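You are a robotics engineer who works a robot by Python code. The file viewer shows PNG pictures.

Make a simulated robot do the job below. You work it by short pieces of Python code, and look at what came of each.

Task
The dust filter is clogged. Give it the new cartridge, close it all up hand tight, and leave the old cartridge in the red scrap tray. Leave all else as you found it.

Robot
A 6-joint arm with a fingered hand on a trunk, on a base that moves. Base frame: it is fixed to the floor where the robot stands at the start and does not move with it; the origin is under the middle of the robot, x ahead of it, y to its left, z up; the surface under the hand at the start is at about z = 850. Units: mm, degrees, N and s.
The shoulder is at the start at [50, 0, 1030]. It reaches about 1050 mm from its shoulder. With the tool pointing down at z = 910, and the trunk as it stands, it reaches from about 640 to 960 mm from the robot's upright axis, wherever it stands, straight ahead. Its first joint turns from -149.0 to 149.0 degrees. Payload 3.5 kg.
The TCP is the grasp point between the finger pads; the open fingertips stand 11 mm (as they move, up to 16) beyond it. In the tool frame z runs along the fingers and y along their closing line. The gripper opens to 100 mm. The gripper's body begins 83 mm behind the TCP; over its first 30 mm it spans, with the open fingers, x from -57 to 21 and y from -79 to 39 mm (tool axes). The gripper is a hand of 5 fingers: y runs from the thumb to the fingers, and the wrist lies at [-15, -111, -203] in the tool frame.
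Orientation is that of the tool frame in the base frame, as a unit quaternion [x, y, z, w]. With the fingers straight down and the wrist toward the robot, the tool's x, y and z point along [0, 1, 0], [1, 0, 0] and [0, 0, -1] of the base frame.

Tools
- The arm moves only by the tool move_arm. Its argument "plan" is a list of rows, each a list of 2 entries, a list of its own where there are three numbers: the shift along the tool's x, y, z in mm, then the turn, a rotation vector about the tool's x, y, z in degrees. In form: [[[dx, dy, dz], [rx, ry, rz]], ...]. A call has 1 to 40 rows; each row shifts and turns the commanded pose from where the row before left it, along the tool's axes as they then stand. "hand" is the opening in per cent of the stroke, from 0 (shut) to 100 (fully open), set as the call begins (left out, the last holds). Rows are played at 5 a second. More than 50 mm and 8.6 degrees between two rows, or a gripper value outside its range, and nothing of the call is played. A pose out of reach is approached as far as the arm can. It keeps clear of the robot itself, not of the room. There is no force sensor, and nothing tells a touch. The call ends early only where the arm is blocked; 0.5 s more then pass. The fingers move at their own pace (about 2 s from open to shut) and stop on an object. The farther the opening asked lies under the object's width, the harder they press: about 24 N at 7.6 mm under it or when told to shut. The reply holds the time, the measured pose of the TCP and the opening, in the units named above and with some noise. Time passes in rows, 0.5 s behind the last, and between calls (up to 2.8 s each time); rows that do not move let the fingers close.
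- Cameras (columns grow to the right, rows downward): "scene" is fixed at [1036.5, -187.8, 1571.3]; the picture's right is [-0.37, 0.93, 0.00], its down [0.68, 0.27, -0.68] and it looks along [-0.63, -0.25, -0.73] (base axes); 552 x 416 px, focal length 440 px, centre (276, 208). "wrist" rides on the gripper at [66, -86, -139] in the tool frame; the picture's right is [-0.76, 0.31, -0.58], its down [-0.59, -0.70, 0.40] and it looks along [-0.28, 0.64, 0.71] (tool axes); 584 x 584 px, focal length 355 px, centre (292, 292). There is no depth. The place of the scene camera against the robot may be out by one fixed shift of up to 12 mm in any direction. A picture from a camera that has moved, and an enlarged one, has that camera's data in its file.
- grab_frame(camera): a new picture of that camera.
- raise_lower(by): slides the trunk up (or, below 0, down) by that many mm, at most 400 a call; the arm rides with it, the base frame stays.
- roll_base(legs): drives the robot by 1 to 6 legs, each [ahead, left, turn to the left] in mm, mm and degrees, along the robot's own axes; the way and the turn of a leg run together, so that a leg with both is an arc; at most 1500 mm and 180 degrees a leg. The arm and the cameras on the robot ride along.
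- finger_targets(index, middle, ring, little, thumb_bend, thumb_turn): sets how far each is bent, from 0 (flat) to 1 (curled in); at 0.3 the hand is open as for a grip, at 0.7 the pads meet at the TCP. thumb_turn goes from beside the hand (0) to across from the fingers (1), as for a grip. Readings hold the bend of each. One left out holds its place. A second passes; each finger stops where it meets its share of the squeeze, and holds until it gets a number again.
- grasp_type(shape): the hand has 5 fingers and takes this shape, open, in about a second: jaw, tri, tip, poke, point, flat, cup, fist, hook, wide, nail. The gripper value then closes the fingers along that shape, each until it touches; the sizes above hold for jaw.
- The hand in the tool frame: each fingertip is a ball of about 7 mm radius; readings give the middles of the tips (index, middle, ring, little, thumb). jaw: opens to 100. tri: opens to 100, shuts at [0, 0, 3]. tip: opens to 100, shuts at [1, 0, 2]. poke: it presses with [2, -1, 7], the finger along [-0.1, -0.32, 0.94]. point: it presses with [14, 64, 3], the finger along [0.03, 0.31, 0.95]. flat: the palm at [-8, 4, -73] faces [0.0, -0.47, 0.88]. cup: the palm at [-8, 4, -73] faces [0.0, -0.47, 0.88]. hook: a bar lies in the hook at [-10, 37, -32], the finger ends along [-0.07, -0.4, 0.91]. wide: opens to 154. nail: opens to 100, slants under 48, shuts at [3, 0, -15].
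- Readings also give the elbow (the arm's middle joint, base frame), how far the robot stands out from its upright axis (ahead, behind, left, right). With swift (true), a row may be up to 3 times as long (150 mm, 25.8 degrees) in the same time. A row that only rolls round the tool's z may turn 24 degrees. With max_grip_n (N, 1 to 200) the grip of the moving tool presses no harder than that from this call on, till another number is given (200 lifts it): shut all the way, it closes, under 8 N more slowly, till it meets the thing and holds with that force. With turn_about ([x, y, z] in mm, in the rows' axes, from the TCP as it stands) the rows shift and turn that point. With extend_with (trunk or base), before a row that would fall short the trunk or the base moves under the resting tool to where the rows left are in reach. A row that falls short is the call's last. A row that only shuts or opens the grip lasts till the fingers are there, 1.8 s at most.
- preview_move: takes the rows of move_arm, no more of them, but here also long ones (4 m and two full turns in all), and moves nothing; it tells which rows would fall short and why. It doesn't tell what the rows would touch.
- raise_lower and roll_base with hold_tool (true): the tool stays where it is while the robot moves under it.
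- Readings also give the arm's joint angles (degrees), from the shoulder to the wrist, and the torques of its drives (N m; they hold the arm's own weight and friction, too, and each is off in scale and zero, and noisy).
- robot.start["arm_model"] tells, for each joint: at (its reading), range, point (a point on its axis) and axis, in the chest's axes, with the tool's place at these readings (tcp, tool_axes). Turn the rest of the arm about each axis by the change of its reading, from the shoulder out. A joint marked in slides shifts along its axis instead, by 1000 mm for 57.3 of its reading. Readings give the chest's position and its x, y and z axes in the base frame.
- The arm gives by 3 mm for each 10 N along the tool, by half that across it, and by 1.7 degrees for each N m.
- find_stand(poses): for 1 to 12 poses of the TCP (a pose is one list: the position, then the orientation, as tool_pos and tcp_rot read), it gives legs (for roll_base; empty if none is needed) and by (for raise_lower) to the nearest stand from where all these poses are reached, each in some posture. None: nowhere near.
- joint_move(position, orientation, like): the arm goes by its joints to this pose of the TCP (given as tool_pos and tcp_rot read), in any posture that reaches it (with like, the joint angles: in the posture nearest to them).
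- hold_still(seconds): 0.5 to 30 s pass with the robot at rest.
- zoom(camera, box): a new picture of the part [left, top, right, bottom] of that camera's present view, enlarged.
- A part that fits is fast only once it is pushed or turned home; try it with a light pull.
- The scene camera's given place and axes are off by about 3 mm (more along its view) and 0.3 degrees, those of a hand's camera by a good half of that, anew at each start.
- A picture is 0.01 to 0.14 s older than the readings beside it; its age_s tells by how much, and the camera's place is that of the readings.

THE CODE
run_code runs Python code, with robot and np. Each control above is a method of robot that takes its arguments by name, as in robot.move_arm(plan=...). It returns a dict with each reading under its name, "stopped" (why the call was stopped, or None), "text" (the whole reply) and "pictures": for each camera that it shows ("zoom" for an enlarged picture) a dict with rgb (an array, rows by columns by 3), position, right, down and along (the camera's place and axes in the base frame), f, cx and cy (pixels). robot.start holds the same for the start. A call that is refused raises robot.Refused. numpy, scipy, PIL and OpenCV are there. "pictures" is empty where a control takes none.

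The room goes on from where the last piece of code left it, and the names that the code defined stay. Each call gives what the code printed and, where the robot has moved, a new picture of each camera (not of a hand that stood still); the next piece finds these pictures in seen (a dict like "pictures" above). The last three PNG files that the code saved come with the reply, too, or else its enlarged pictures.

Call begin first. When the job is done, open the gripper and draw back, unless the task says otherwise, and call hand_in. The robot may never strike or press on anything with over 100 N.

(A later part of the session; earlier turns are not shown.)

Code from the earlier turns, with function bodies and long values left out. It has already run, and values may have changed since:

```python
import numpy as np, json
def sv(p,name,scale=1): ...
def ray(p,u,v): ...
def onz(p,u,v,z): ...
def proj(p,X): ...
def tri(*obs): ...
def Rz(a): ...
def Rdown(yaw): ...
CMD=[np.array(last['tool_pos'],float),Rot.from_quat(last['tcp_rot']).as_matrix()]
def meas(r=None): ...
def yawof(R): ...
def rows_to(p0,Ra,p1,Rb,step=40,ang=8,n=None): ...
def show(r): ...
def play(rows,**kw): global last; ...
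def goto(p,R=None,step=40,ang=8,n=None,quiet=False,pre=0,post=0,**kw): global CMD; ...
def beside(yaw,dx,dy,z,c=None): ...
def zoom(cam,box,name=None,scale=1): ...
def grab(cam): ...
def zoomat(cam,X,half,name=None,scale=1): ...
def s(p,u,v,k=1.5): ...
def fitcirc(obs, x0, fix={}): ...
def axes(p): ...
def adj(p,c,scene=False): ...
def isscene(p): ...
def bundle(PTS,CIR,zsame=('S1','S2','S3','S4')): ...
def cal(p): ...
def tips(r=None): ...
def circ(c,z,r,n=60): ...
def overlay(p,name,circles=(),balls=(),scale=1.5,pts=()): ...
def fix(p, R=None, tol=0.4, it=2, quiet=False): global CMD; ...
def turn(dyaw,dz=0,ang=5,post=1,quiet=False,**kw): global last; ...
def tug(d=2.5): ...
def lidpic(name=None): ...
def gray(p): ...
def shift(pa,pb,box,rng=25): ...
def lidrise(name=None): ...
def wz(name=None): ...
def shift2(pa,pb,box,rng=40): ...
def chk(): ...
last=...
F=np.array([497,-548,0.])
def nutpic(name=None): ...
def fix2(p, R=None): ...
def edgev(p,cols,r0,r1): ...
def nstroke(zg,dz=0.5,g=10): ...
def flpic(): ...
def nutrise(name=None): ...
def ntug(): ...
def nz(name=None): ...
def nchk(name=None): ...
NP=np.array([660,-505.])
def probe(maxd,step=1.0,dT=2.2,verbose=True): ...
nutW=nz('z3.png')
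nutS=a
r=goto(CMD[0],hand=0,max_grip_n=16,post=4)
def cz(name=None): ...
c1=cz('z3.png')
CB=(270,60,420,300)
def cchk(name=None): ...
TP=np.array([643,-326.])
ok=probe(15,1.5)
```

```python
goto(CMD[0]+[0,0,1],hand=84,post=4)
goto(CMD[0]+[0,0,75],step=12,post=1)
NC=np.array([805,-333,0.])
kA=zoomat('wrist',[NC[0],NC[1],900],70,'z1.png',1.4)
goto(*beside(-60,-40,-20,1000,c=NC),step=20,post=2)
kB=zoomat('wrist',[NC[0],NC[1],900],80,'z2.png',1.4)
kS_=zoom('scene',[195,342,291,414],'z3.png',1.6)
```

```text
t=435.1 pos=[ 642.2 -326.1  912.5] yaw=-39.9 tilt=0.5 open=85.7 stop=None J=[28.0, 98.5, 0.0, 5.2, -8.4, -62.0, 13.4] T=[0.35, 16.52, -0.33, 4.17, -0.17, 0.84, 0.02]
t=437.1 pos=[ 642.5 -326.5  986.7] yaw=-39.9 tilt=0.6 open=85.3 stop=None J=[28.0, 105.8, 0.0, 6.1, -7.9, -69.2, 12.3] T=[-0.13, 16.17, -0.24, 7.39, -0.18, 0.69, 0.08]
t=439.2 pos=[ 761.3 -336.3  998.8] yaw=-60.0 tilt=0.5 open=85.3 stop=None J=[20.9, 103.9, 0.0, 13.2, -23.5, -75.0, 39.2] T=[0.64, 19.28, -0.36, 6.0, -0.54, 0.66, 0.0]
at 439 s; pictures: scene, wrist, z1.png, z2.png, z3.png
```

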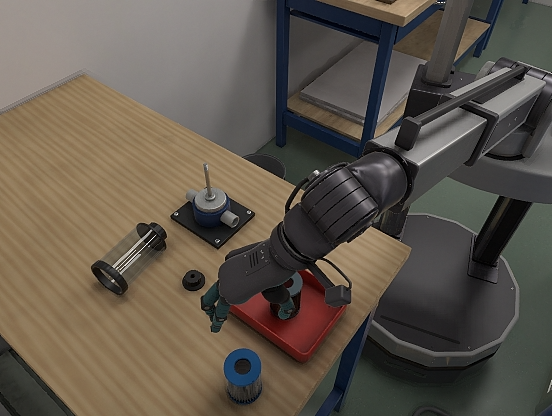

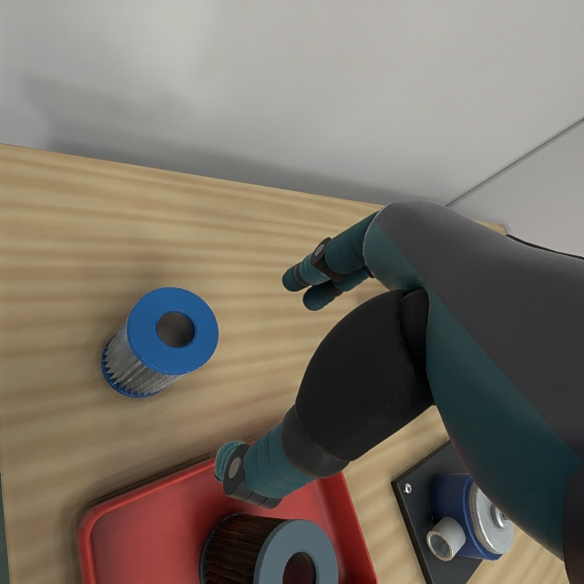

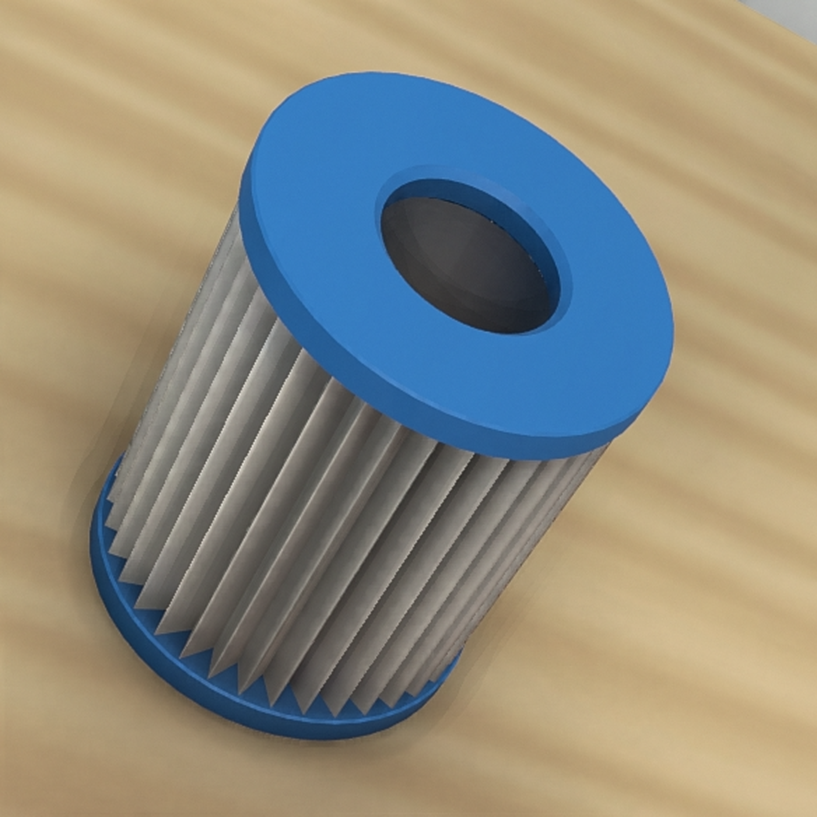

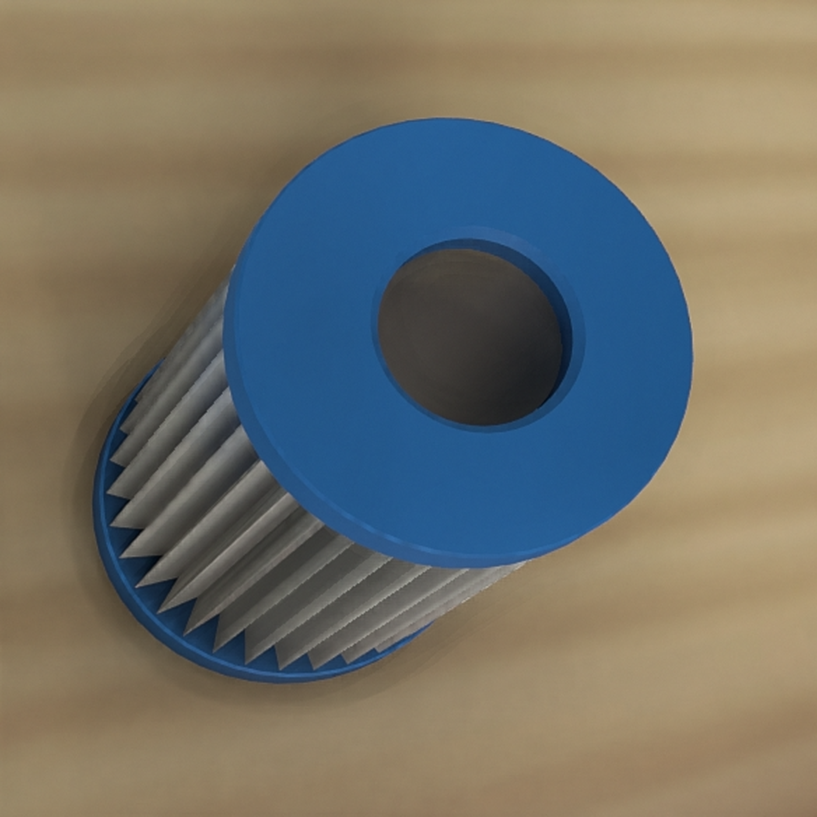

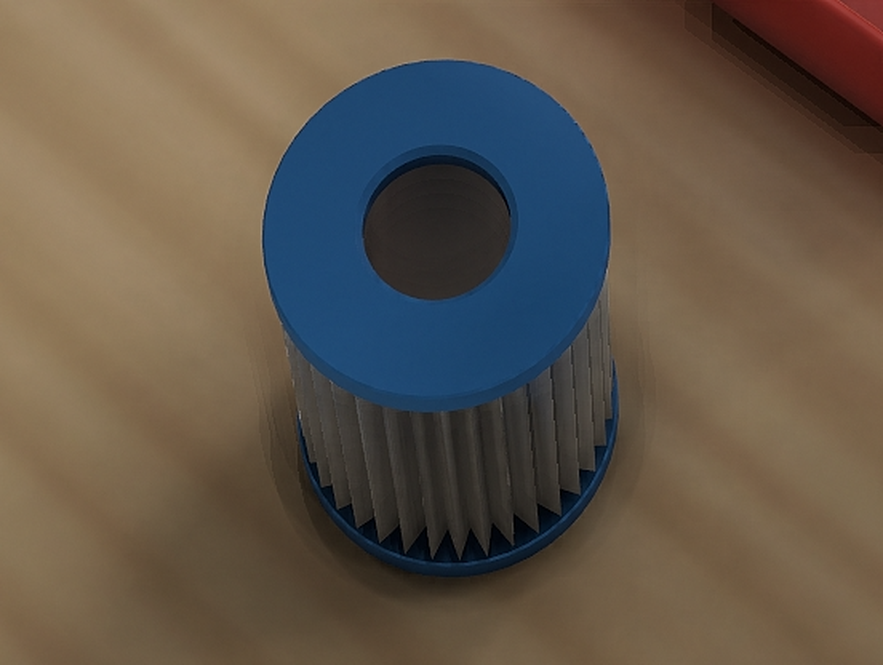

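```python
oa=(cal(kA),[(378,72),(253,175),(674,330),(560,140),(540,435),(340,345),(640,405)],1.4)
ob=(cal(kB),[(445,118),(692,355),(235,320),(600,180),(480,553),(320,485),(620,510),(300,178)],1.4)
os_=(cal(kS_),[(440,60),(609,225),(264,240),(440,396),(320,110),(560,110),(560,345)],1.6)
print(fitcirc([oa,ob,os_],[805,-333,930,28]))
for o in (oa,ob,os_): print(fitcirc([o],[805,-333,930,28],{2:929}))
c,_=fitcirc([oa,ob,os_],[805,-333,930,28]);NC=np.array([c[0],c[1],0])
print(robot.preview_move(plan=rows_to(CMD[0],CMD[1],np.array([NC[0],NC[1],1000]),Rdown(-45),n=1)+[[[0,0,95],[0,0,0]],[[0,0,-170],[0,0,0]]])['text'])
goto([NC[0],NC[1],975],Rdown(-45),step=15,post=1)
fix2([NC[0],NC[1],975])
w=cz();overlay(w,'z1.png',[circ(NC,929,28)],tips()[[0,1,4]],1.3)
```

```text
(array([ 805.3, -333. ,  928.3,   28. ]), 1.13)
(array([ 805.1, -333.3,  929. ,   28.2]), 0.27)
(array([ 803.6, -333.4,  929. ,   27.9]), 0.38)
(array([ 807. , -331.8,  929. ,   27.9]), 0.27)
every row is in reach
fingertips at the last pose, as now bent (base frame): [[846.0, -361.0, 1072.0], [833.0, -373.0, 1070.0], [776.0, -337.0, 1115.0], [770.0, -344.0, 1123.0], [769.0, -297.0, 1071.0]]
t=440.4 pos=[ 803.3 -333.1  974.2] yaw=-45.2 tilt=0.3 open=85.3 stop=None J=[21.7, 101.6, 0.0, 14.4, -15.4, -67.6, 24.9] T=[0.29, 20.34, -0.39, 5.01, -0.27, 0.88, 0.07]
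at 441 s; pictures: scene, wrist, z1.png
```

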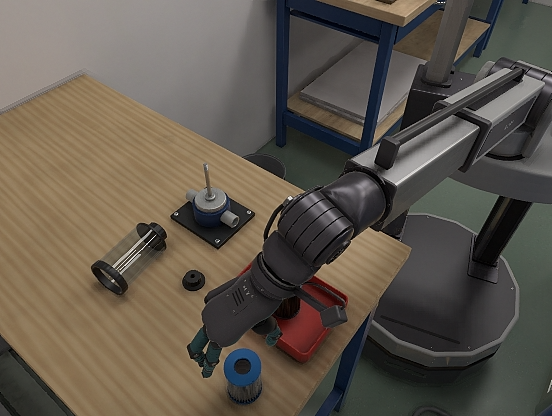

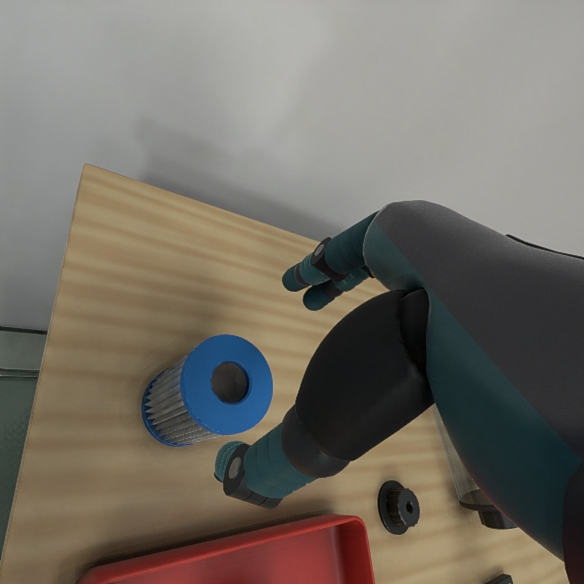

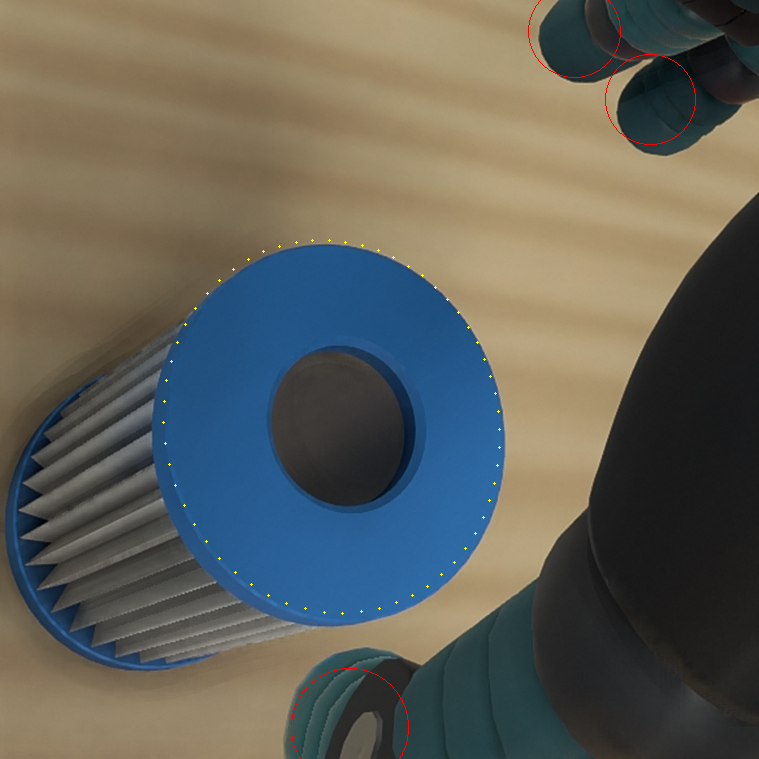

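```python
NC=np.array([804.7,-333,0])
goto([NC[0],NC[1],909],step=10,post=1)
fix2([NC[0],NC[1],909])
r=goto(CMD[0],hand=0,max_grip_n=14,post=4);print(r['fingertips'])
c1=cz('z1.png')
goto(CMD[0]+[0,0,15],step=3,post=1);cchk()
goto(CMD[0]+[0,0,30],step=6,post=1);cchk('z2.png')
```

```text
t=442.9 pos=[ 806.9 -334.1  911.1] yaw=-44.7 tilt=0.4 open=85.3 stop=None J=[21.7, 96.6, 0.0, 13.9, -15.7, -62.7, 25.9] T=[0.18, 20.51, -0.55, 2.74, -0.34, 0.71, 0.06]
t=446.7 pos=[ 803.5 -332.2  908.4] yaw=-45.2 tilt=0.5 open=43.2 stop=None J=[21.8, 96.5, 0.0, 13.7, -15.3, -62.6, 26.5] T=[0.45, 20.19, -0.08, 2.87, -0.34, 0.71, -0.03]
[[9.0, 29.2, 3.8], [-9.0, 26.7, 4.6], [-22.7, -20.2, -50.8], [-30.7, -18.4, -59.6], [0.1, -32.6, 2.5]]
t=448.1 pos=[ 802.7 -332.4  922.5] yaw=-45.3 tilt=0.5 open=43.2 stop=None J=[21.8, 97.6, 0.0, 13.9, -15.1, -63.7, 26.2] T=[0.48, 20.27, -0.37, 3.42, -0.35, 0.83, 0.04]
  slip (0, 0, 0.962) [[9.0, 29.2, 3.8], [-9.0, 26.7, 4.6], [0.1, -32.6, 2.5]]
t=449.7 pos=[ 802.4 -331.8  952.4] yaw=-45.3 tilt=0.5 open=42.8 stop=None J=[21.8, 99.9, 0.0, 14.1, -14.8, -66.0, 25.5] T=[0.47, 20.22, 0.1, 4.52, -0.33, 0.81, 0.04]
  slip (-1, 1, 0.892) [[9.0, 29.2, 3.8], [-9.0, 26.7, 4.6], [0.1, -32.6, 2.5]]
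at 450 s; pictures: scene, wrist, z1.png, z2.png
```

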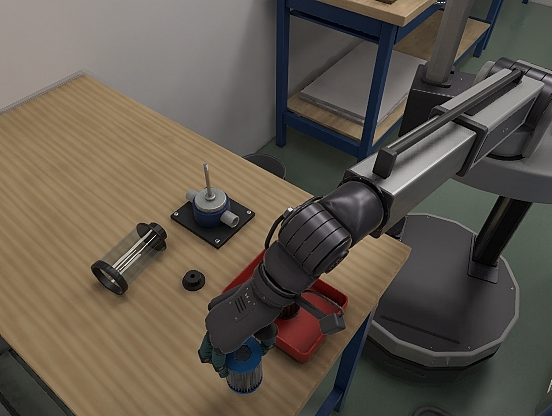

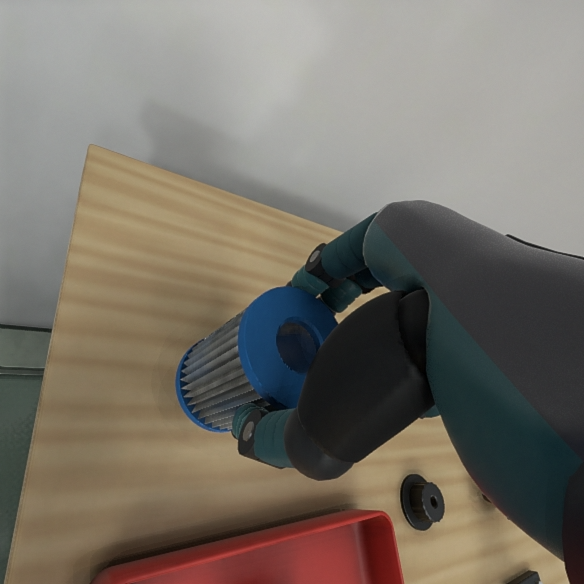

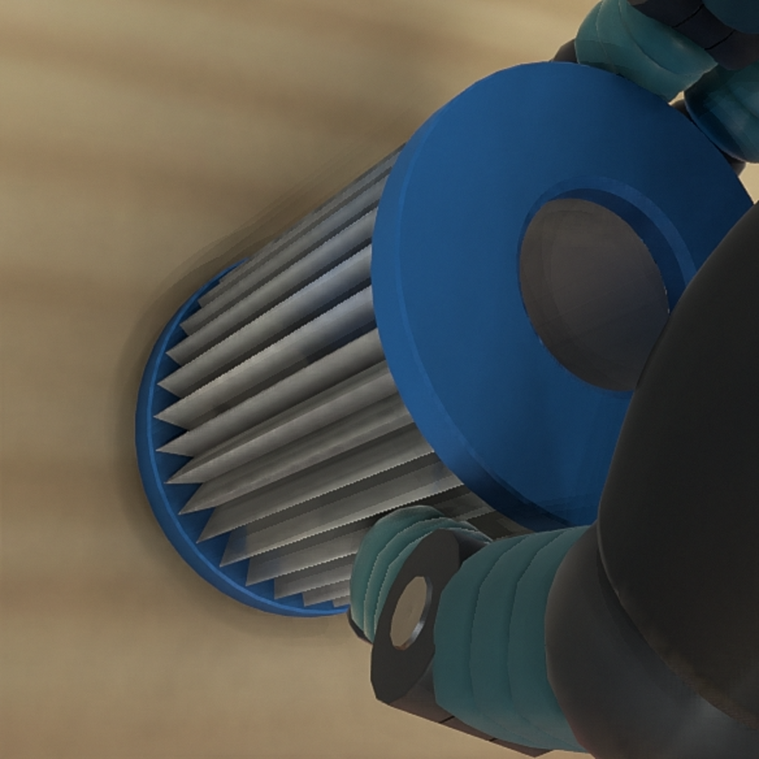

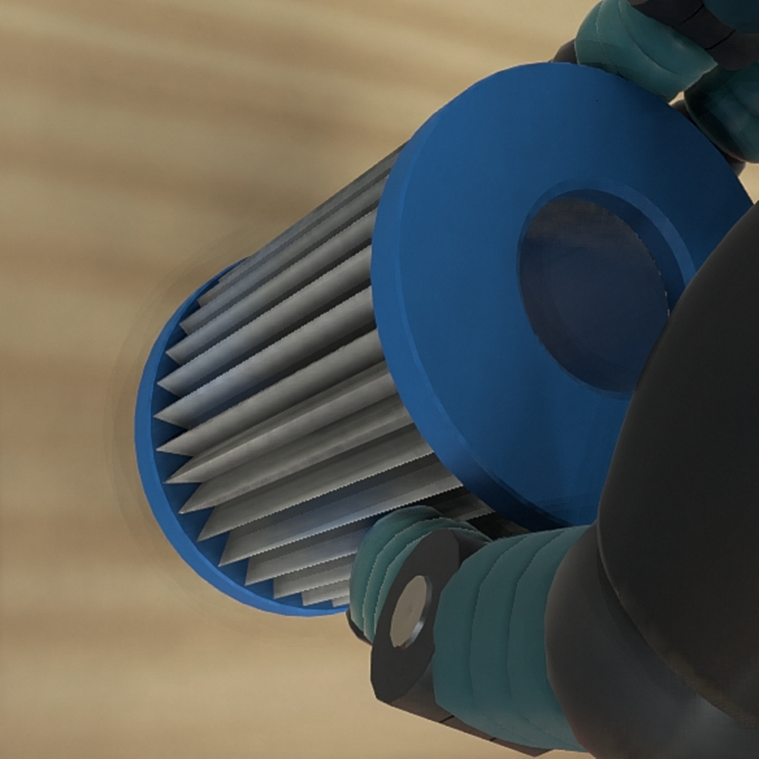

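```python
goto([790,-345,1030],step=12,quiet=True)
goto([640,-445,1085],Rdown(-45),step=12,quiet=True);cchk()
goto([F[0],F[1],1085],step=12,post=1);cchk()
goto([F[0],F[1],1075],step=5,post=2)
p,R=meas()
a=zoom('scene',[160,105,270,205]);overlay(a,'z1.png',[circ(F,p[2]+20.5,28),circ(F,p[2]-59.5,28)],(),1.8)
w=cz();overlay(w,'z2.png',[circ(F,p[2]+20.5,28),circ(F,p[2]-59.5,28),circ(F,910,32.3)],(),1.3)
```

```text
slip (-1, 1, 0.796) [[9.0, 29.2, 3.8], [-9.0, 26.7, 4.6], [0.1, -32.6, 2.5]]
t=459.1 pos=[ 494.7 -547.  1080.6] yaw=-45.2 tilt=0.3 open=42.0 stop=None J=[53.3, 113.0, 0.0, 9.8, 5.0, -76.6, -7.6] T=[0.34, 16.93, 0.14, 10.8, 0.1, 0.88, 0.05]
  slip (-2, 1, 0.792) [[8.0, 28.7, 4.0], [-8.7, 26.5, 4.3], [1.0, -32.9, 3.1]]
t=460.0 pos=[ 495.2 -546.1 1071.6] yaw=-45.2 tilt=0.3 open=42.0 stop=None J=[53.2, 112.3, 0.0, 9.5, 5.0, -75.8, -7.6] T=[0.55, 17.14, -0.49, 10.28, 0.12, 0.84, -0.02]
at 460 s; pictures: scene, wrist, z1.png, z2.png
```

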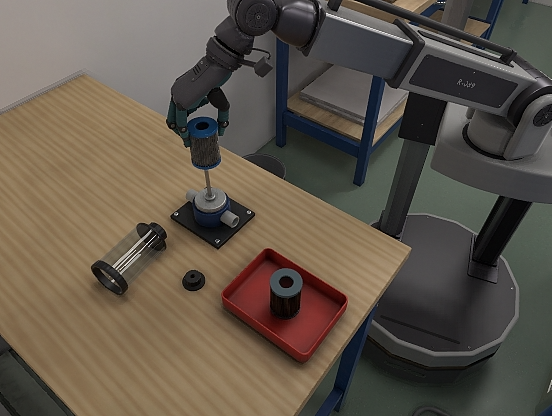

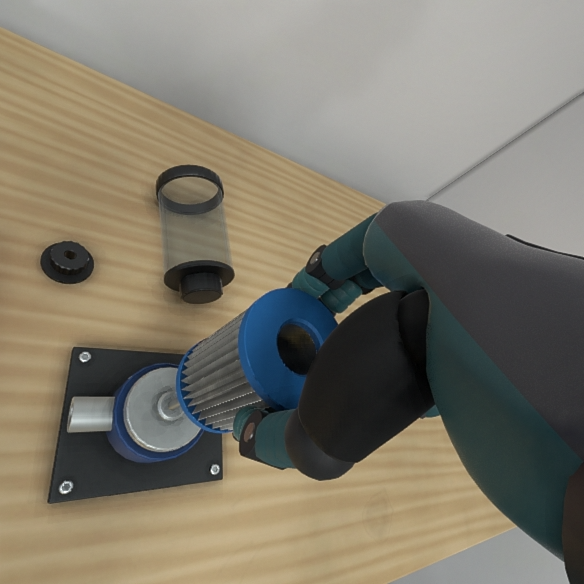

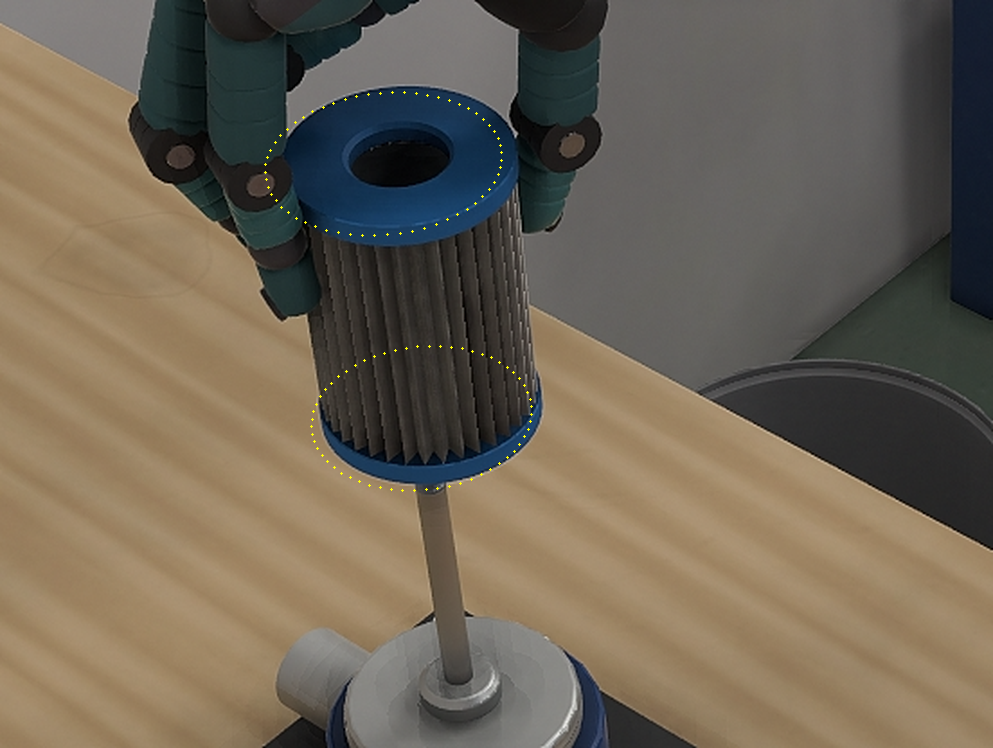

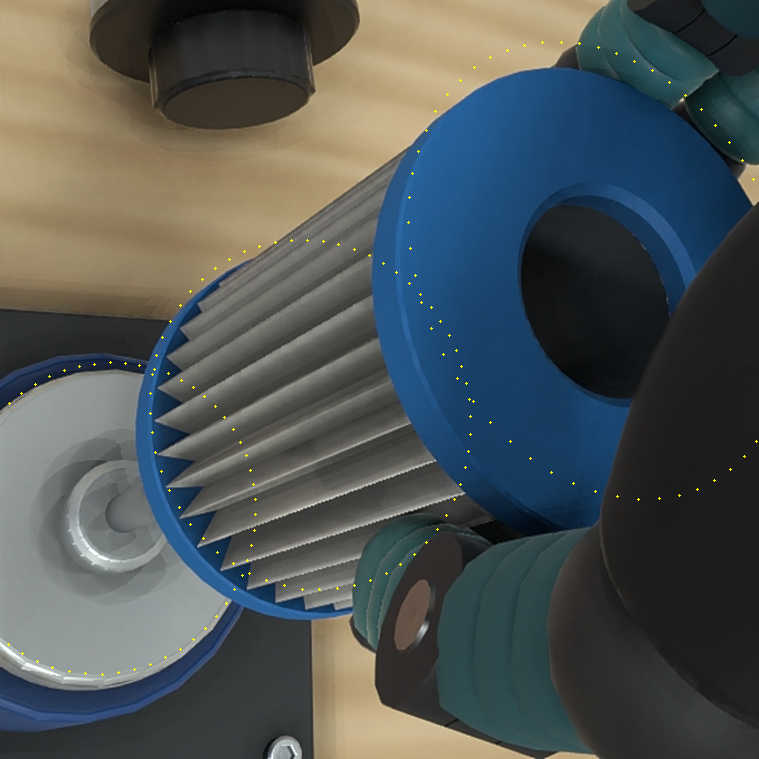

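```python
goto(CMD[0]+[3,-2.3,0],step=2,post=1)
goto(CMD[0]+[0,0,-45],step=5,post=1);cchk()
goto(CMD[0]+[0,0,-45],step=5,post=2);cchk()
p,R=meas()
a=nutpic();overlay(a,'z1.png',[circ(F,p[2]+20.5,28),circ(F,p[2]-59.5,28),circ(F,909.5,32.3)],(),1.8)
w=cz();overlay(w,'z2.png',[circ(F,p[2]+20.5,28),circ(F,p[2]-59.5,28),circ(F,909.5,32.3)],(),1.3)
```

```text
t=460.9 pos=[ 497.7 -549.9 1072.8] yaw=-45.2 tilt=0.3 open=42.0 stop=None J=[53.1, 112.2, 0.0, 9.7, 4.9, -75.8, -7.5] T=[0.58, 16.68, -0.43, 10.08, -0.01, 0.93, 0.11]
t=463.0 pos=[ 498.8 -550.7 1026.8] yaw=-45.2 tilt=0.3 open=42.0 stop=None J=[53.1, 108.4, 0.0, 8.8, 5.0, -72.0, -7.8] T=[0.21, 16.96, -0.04, 9.28, 0.13, 0.83, 0.05]
  slip (0, 6, 0.83) [[8.4, 27.3, 3.9], [-8.7, 26.5, 4.3], [-0.2, -33.8, 3.6]]
t=465.5 pos=[ 498.4 -550.2  981.8] yaw=-45.2 tilt=0.3 open=42.0 stop=None J=[53.1, 104.4, 0.0, 8.1, 5.1, -68.0, -8.2] T=[0.18, 17.06, -0.25, 6.77, 0.11, 0.74, -0.02]
  slip (-3, 2, 0.811) [[8.4, 27.3, 3.9], [-8.7, 26.5, 4.3], [0.7, -33.8, 2.4]]
at 466 s; pictures: scene, wrist, z1.png, z2.png
```

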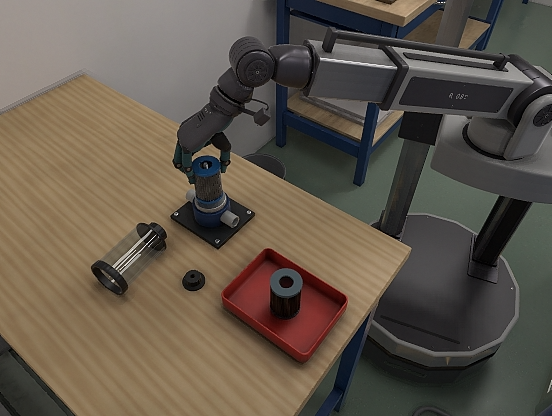

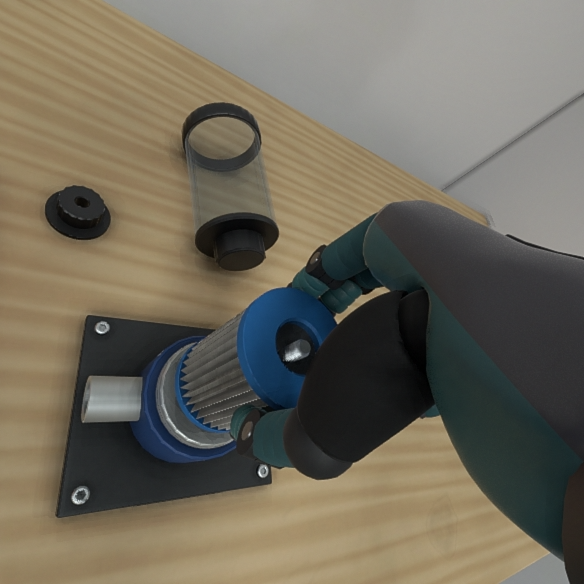

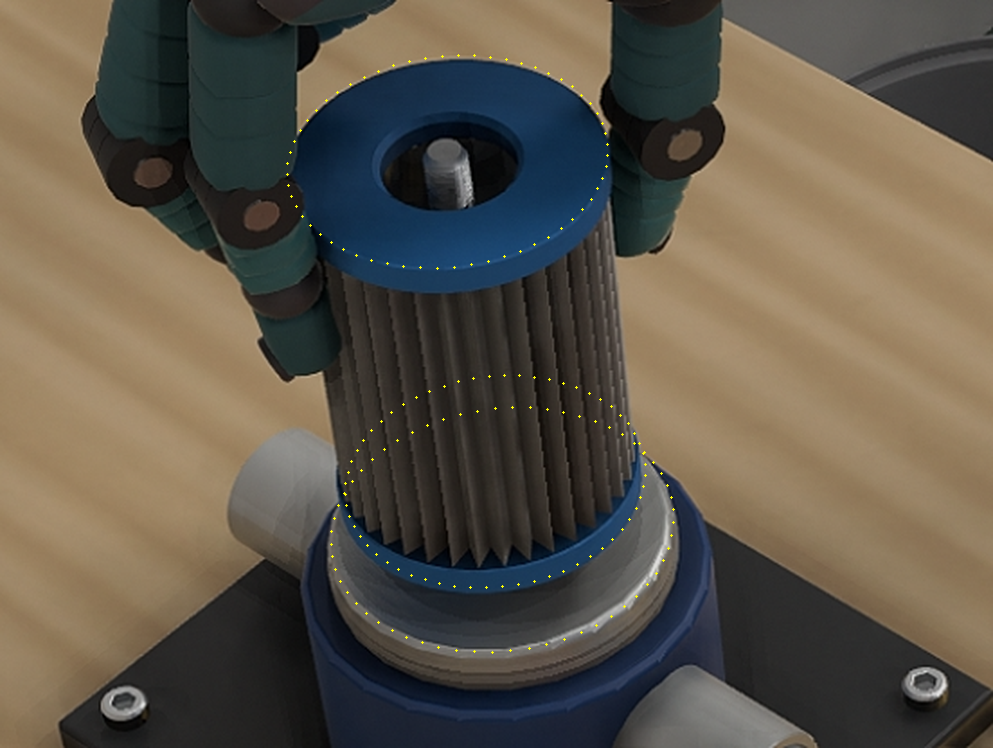

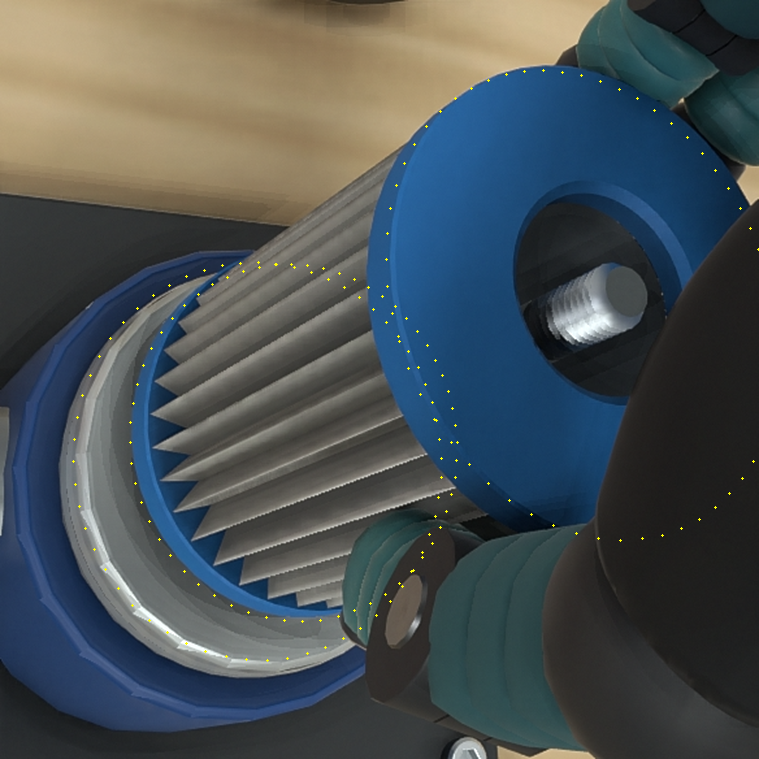

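```python
goto(CMD[0]+[-0.7,0.8,0],post=1)
ok=probe(18,1.5);print(ok)
p,R=meas()
a=nutpic();overlay(a,'z1.png',[circ(F,989.2,28),circ(F,909.5,28)],(),1.8)
w=cz('z2.png')
```

```text
t=466.0 pos=[ 498.6 -548.2  981.8] yaw=-45.2 tilt=0.3 open=41.6 stop=None J=[53.1, 104.4, 0.0, 8.0, 5.1, -68.0, -8.2] T=[0.18, 17.33, -0.27, 6.26, 0.1, 0.88, 0.0]
  cmd 983.5 pos [496.4, -549.2, 980.8] T [0.3, 17.06, -0.37, 6.51, 0.18, 0.92, 0.03]
  cmd 982.0 pos [498.1, -547.8, 978.7] T [0.2, 17.28, -0.42, 6.54, 0.18, 0.81, 0.04]
  cmd 980.5 pos [500.3, -547.9, 978.0] T [0.23, 16.97, -0.64, 6.53, 0.16, 0.85, -0.01]
  cmd 979.0 pos [497.3, -548.9, 976.3] T [0.45, 16.95, -0.29, 6.21, 0.17, 0.78, 0.05]
  cmd 977.5 pos [497.7, -548.0, 972.8] T [0.73, 16.87, -0.02, 5.68, 0.19, 0.94, 0.02]
  cmd 976.0 pos [498.2, -547.9, 973.1] T [0.15, 17.01, -0.02, 5.72, 0.14, 0.74, -0.04]
  cmd 974.5 pos [497.2, -548.8, 971.8] T [0.11, 16.94, -0.14, 5.71, 0.31, 0.82, -0.01]
  cmd 973.0 pos [497.9, -548.3, 969.6] T [0.19, 16.96, -0.35, 5.28, 0.25, 0.71, 0.06]
  cmd 971.5 pos [498.4, -548.7, 969.2] T [-0.11, 16.13, 0.33, 5.88, 0.26, 0.54, -0.04]
  cmd 970.0 pos [498.0, -548.5, 969.0] T [-0.43, 14.82, -0.29, 3.18, 0.22, 0.04, 0.03]
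True
at 471 s; pictures: scene, wrist, z1.png, z2.png
```

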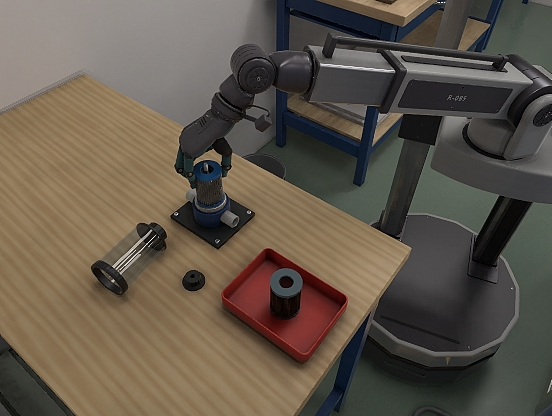

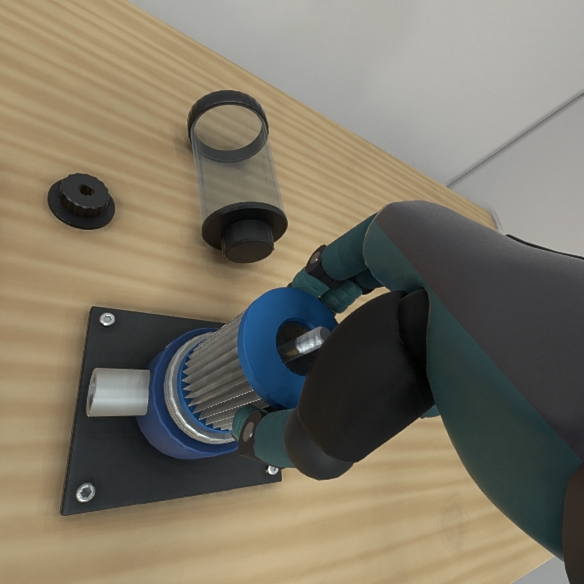

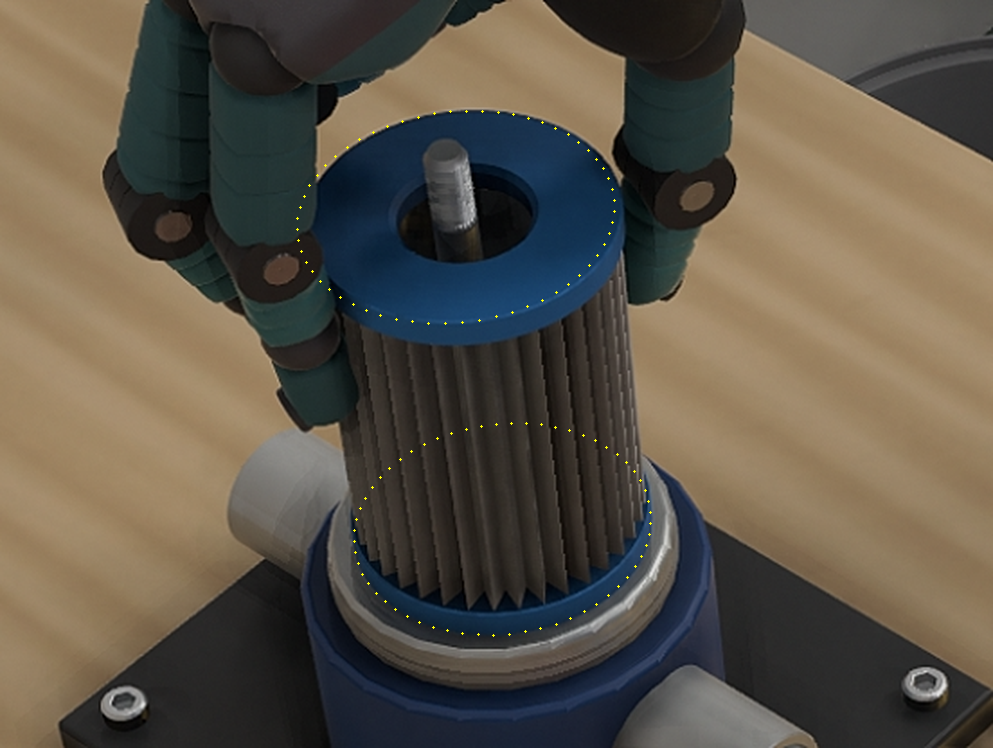

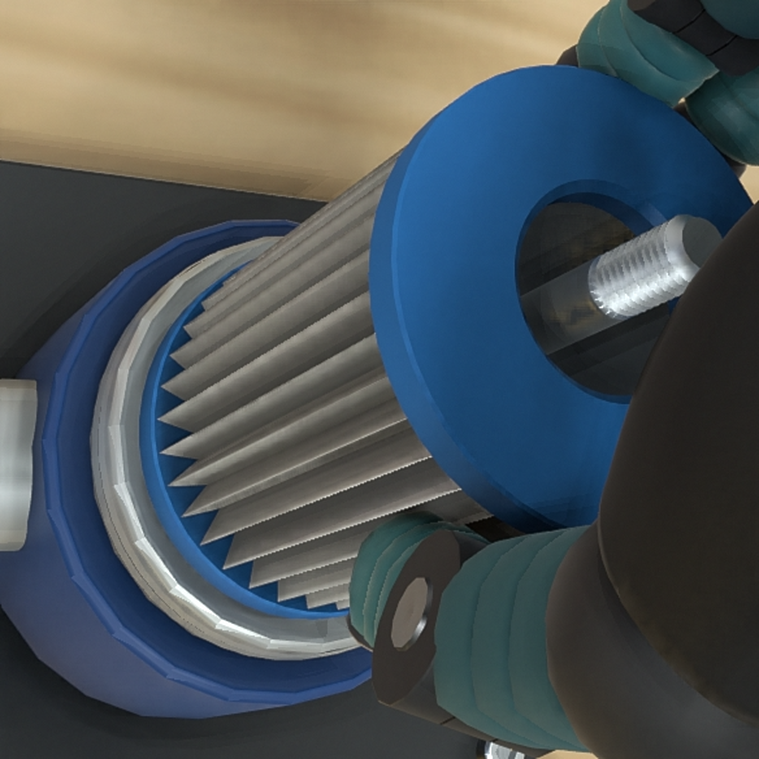

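```python
goto(CMD[0]+[0,0,1],hand=84,post=4)
goto(CMD[0]+[0,0,75],step=12,post=1)
a=nutpic();overlay(a,'z1.png',[circ(F,989.2,28),circ(F,909.5,28)],(),1.8);cartS=a
rodW=zoomat('wrist',[F[0],F[1],995],50,'z2.png',1.3)
print('nut',onz(cal(nutS),435/1.6,303/1.6,868.3),onz(cal(nutW),517/1.3,374/1.3,868.3),tri((cal(nutS),435/1.6,303/1.6),(cal(nutW),517/1.3,374/1.3)))
goto([NP[0],NP[1],1045],step=25,hand=54)
goto([NP[0],NP[1],905],step=15,post=2)
w=nz('z3.png')
```

```text
t=473.7 pos=[ 498.5 -548.6  968.7] yaw=-45.2 tilt=0.3 open=83.9 stop=None J=[53.1, 103.3, 0.0, 7.8, 5.2, -66.8, -8.4] T=[0.22, 16.8, -0.24, 6.14, 0.13, 0.83, 0.01]
t=475.6 pos=[ 497.1 -549.4 1043.9] yaw=-45.2 tilt=0.3 open=83.9 stop=None J=[53.2, 109.9, 0.0, 9.1, 5.0, -73.4, -7.7] T=[0.64, 16.94, -0.66, 8.71, 0.15, 0.73, 0.02]
nut [ 659.7  -506.25  868.3 ] [ 658.98 -506.5   868.3 ] (array([ 659.1, -506.8,  867.5]), [0.2, 0.2])
t=477.4 pos=[ 658.7 -504.4 1043. ] yaw=-45.3 tilt=0.4 open=53.1 stop=None J=[39.9, 107.7, 0.0, 13.4, -3.4, -71.1, 5.4] T=[0.44, 18.96, -0.46, 7.99, 0.0, 0.95, 0.01]
t=480.1 pos=[ 659.5 -504.4  902.4] yaw=-45.2 tilt=0.3 open=53.1 stop=None J=[39.9, 96.4, 0.0, 11.7, -3.7, -59.8, 6.1] T=[0.06, 18.91, -0.79, 3.35, -0.06, 0.8, 0.05]
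at 480 s; pictures: scene, wrist, z1.png, z2.png, z3.png
```

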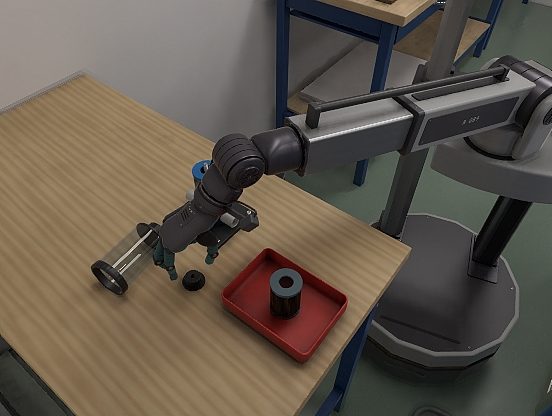

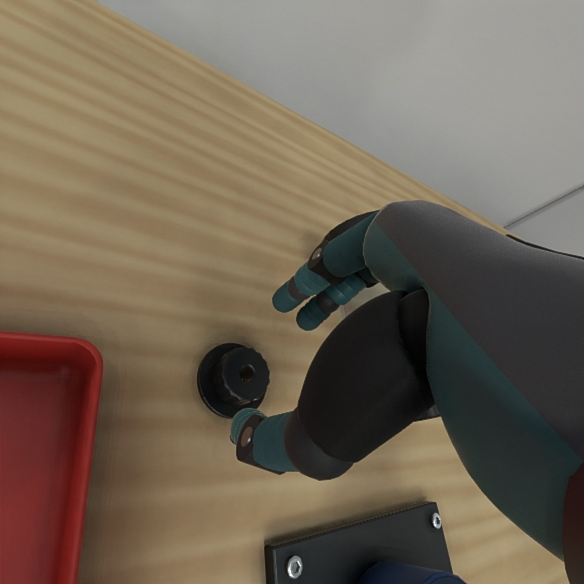

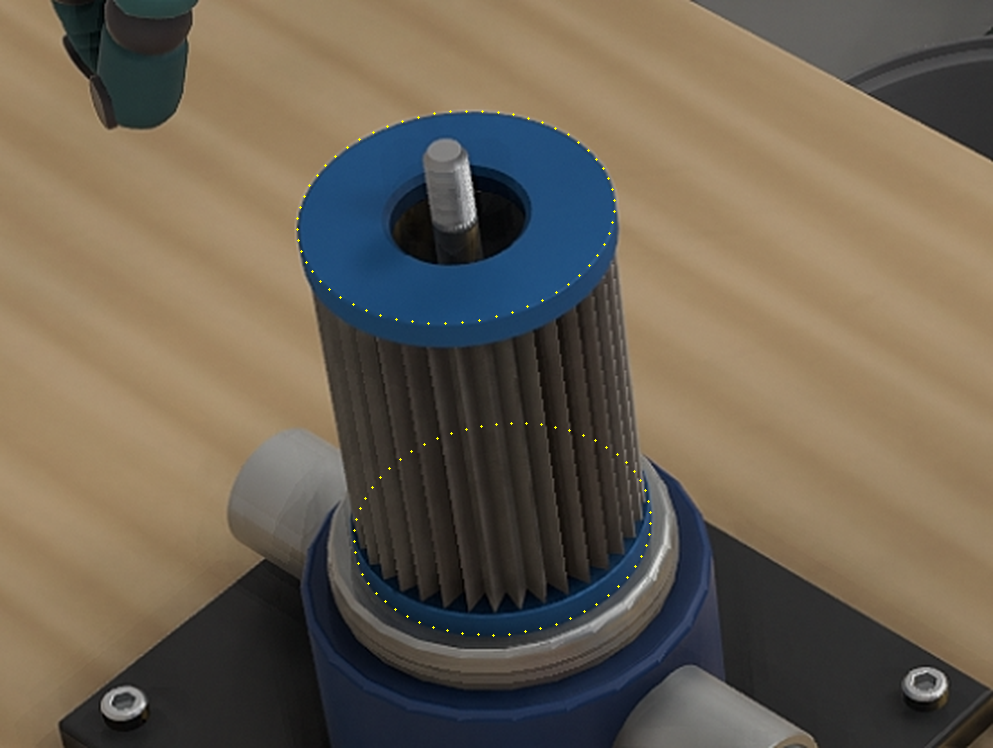

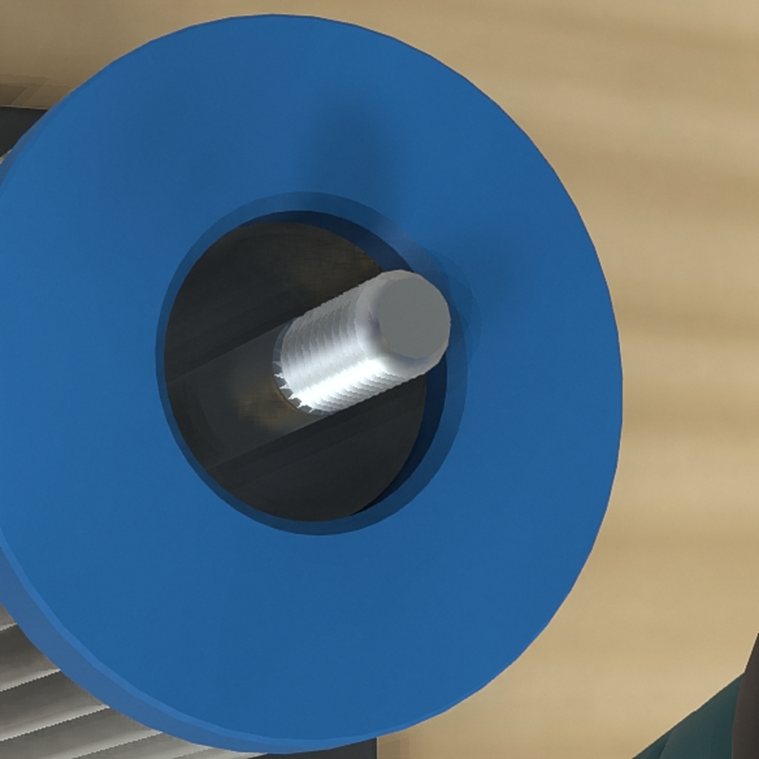

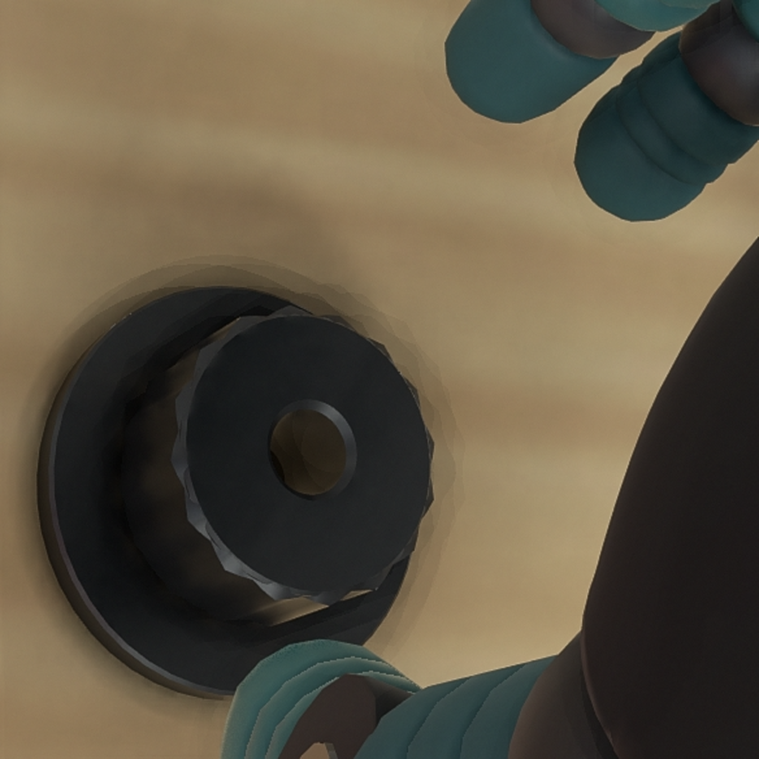

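```python
goto(CMD[0]+[1.0,-3.2,-25],step=8,post=1)
goto(CMD[0]+[0,0,-12.3],step=4,post=2)
w=nz('z1.png')
r=goto(CMD[0],hand=0,max_grip_n=9,post=4);print(r['fingertips'])
n1=nz('z2.png')
goto(CMD[0]+[0,0,12],step=3,post=1);nchk('z3.png')
```

```text
t=481.2 pos=[ 661.3 -506.1  877.1] yaw=-45.2 tilt=0.3 open=53.1 stop=None J=[40.0, 94.3, 0.0, 11.7, -3.7, -57.7, 6.2] T=[0.18, 18.95, -0.7, 1.44, -0.15, 0.84, 0.04]
t=482.5 pos=[ 660.1 -506.7  863.9] yaw=-45.2 tilt=0.3 open=53.1 stop=None J=[40.0, 93.2, 0.0, 11.6, -3.7, -56.6, 6.2] T=[0.26, 19.66, -0.15, 1.21, -0.05, 0.81, 0.01]
t=485.0 pos=[ 660.  -506.6  864.4] yaw=-45.3 tilt=0.3 open=19.7 stop=None J=[40.0, 93.3, 0.0, 11.6, -3.7, -56.6, 6.3] T=[0.35, 18.25, -0.34, 1.28, 0.0, 0.7, -0.06]
[[8.6, 13.8, 3.2], [-7.9, 17.0, 5.4], [-23.6, -18.7, -49.3], [-31.2, -17.2, -59.6], [-1.7, -23.9, 3.8]]
t=486.2 pos=[ 661.  -504.7  876.1] yaw=-45.2 tilt=0.5 open=19.3 stop=None J=[40.0, 94.2, 0.0, 11.6, -3.7, -57.6, 6.2] T=[0.16, 19.07, -0.41, 1.95, 0.0, 0.81, -0.01]
  slip (3, 1, 0.953) [[8.0, 13.1, 3.3], [-7.9, 17.0, 5.4], [-1.7, -23.9, 3.8]]
at 486 s; pictures: scene, wrist, z1.png, z2.png, z3.png
```

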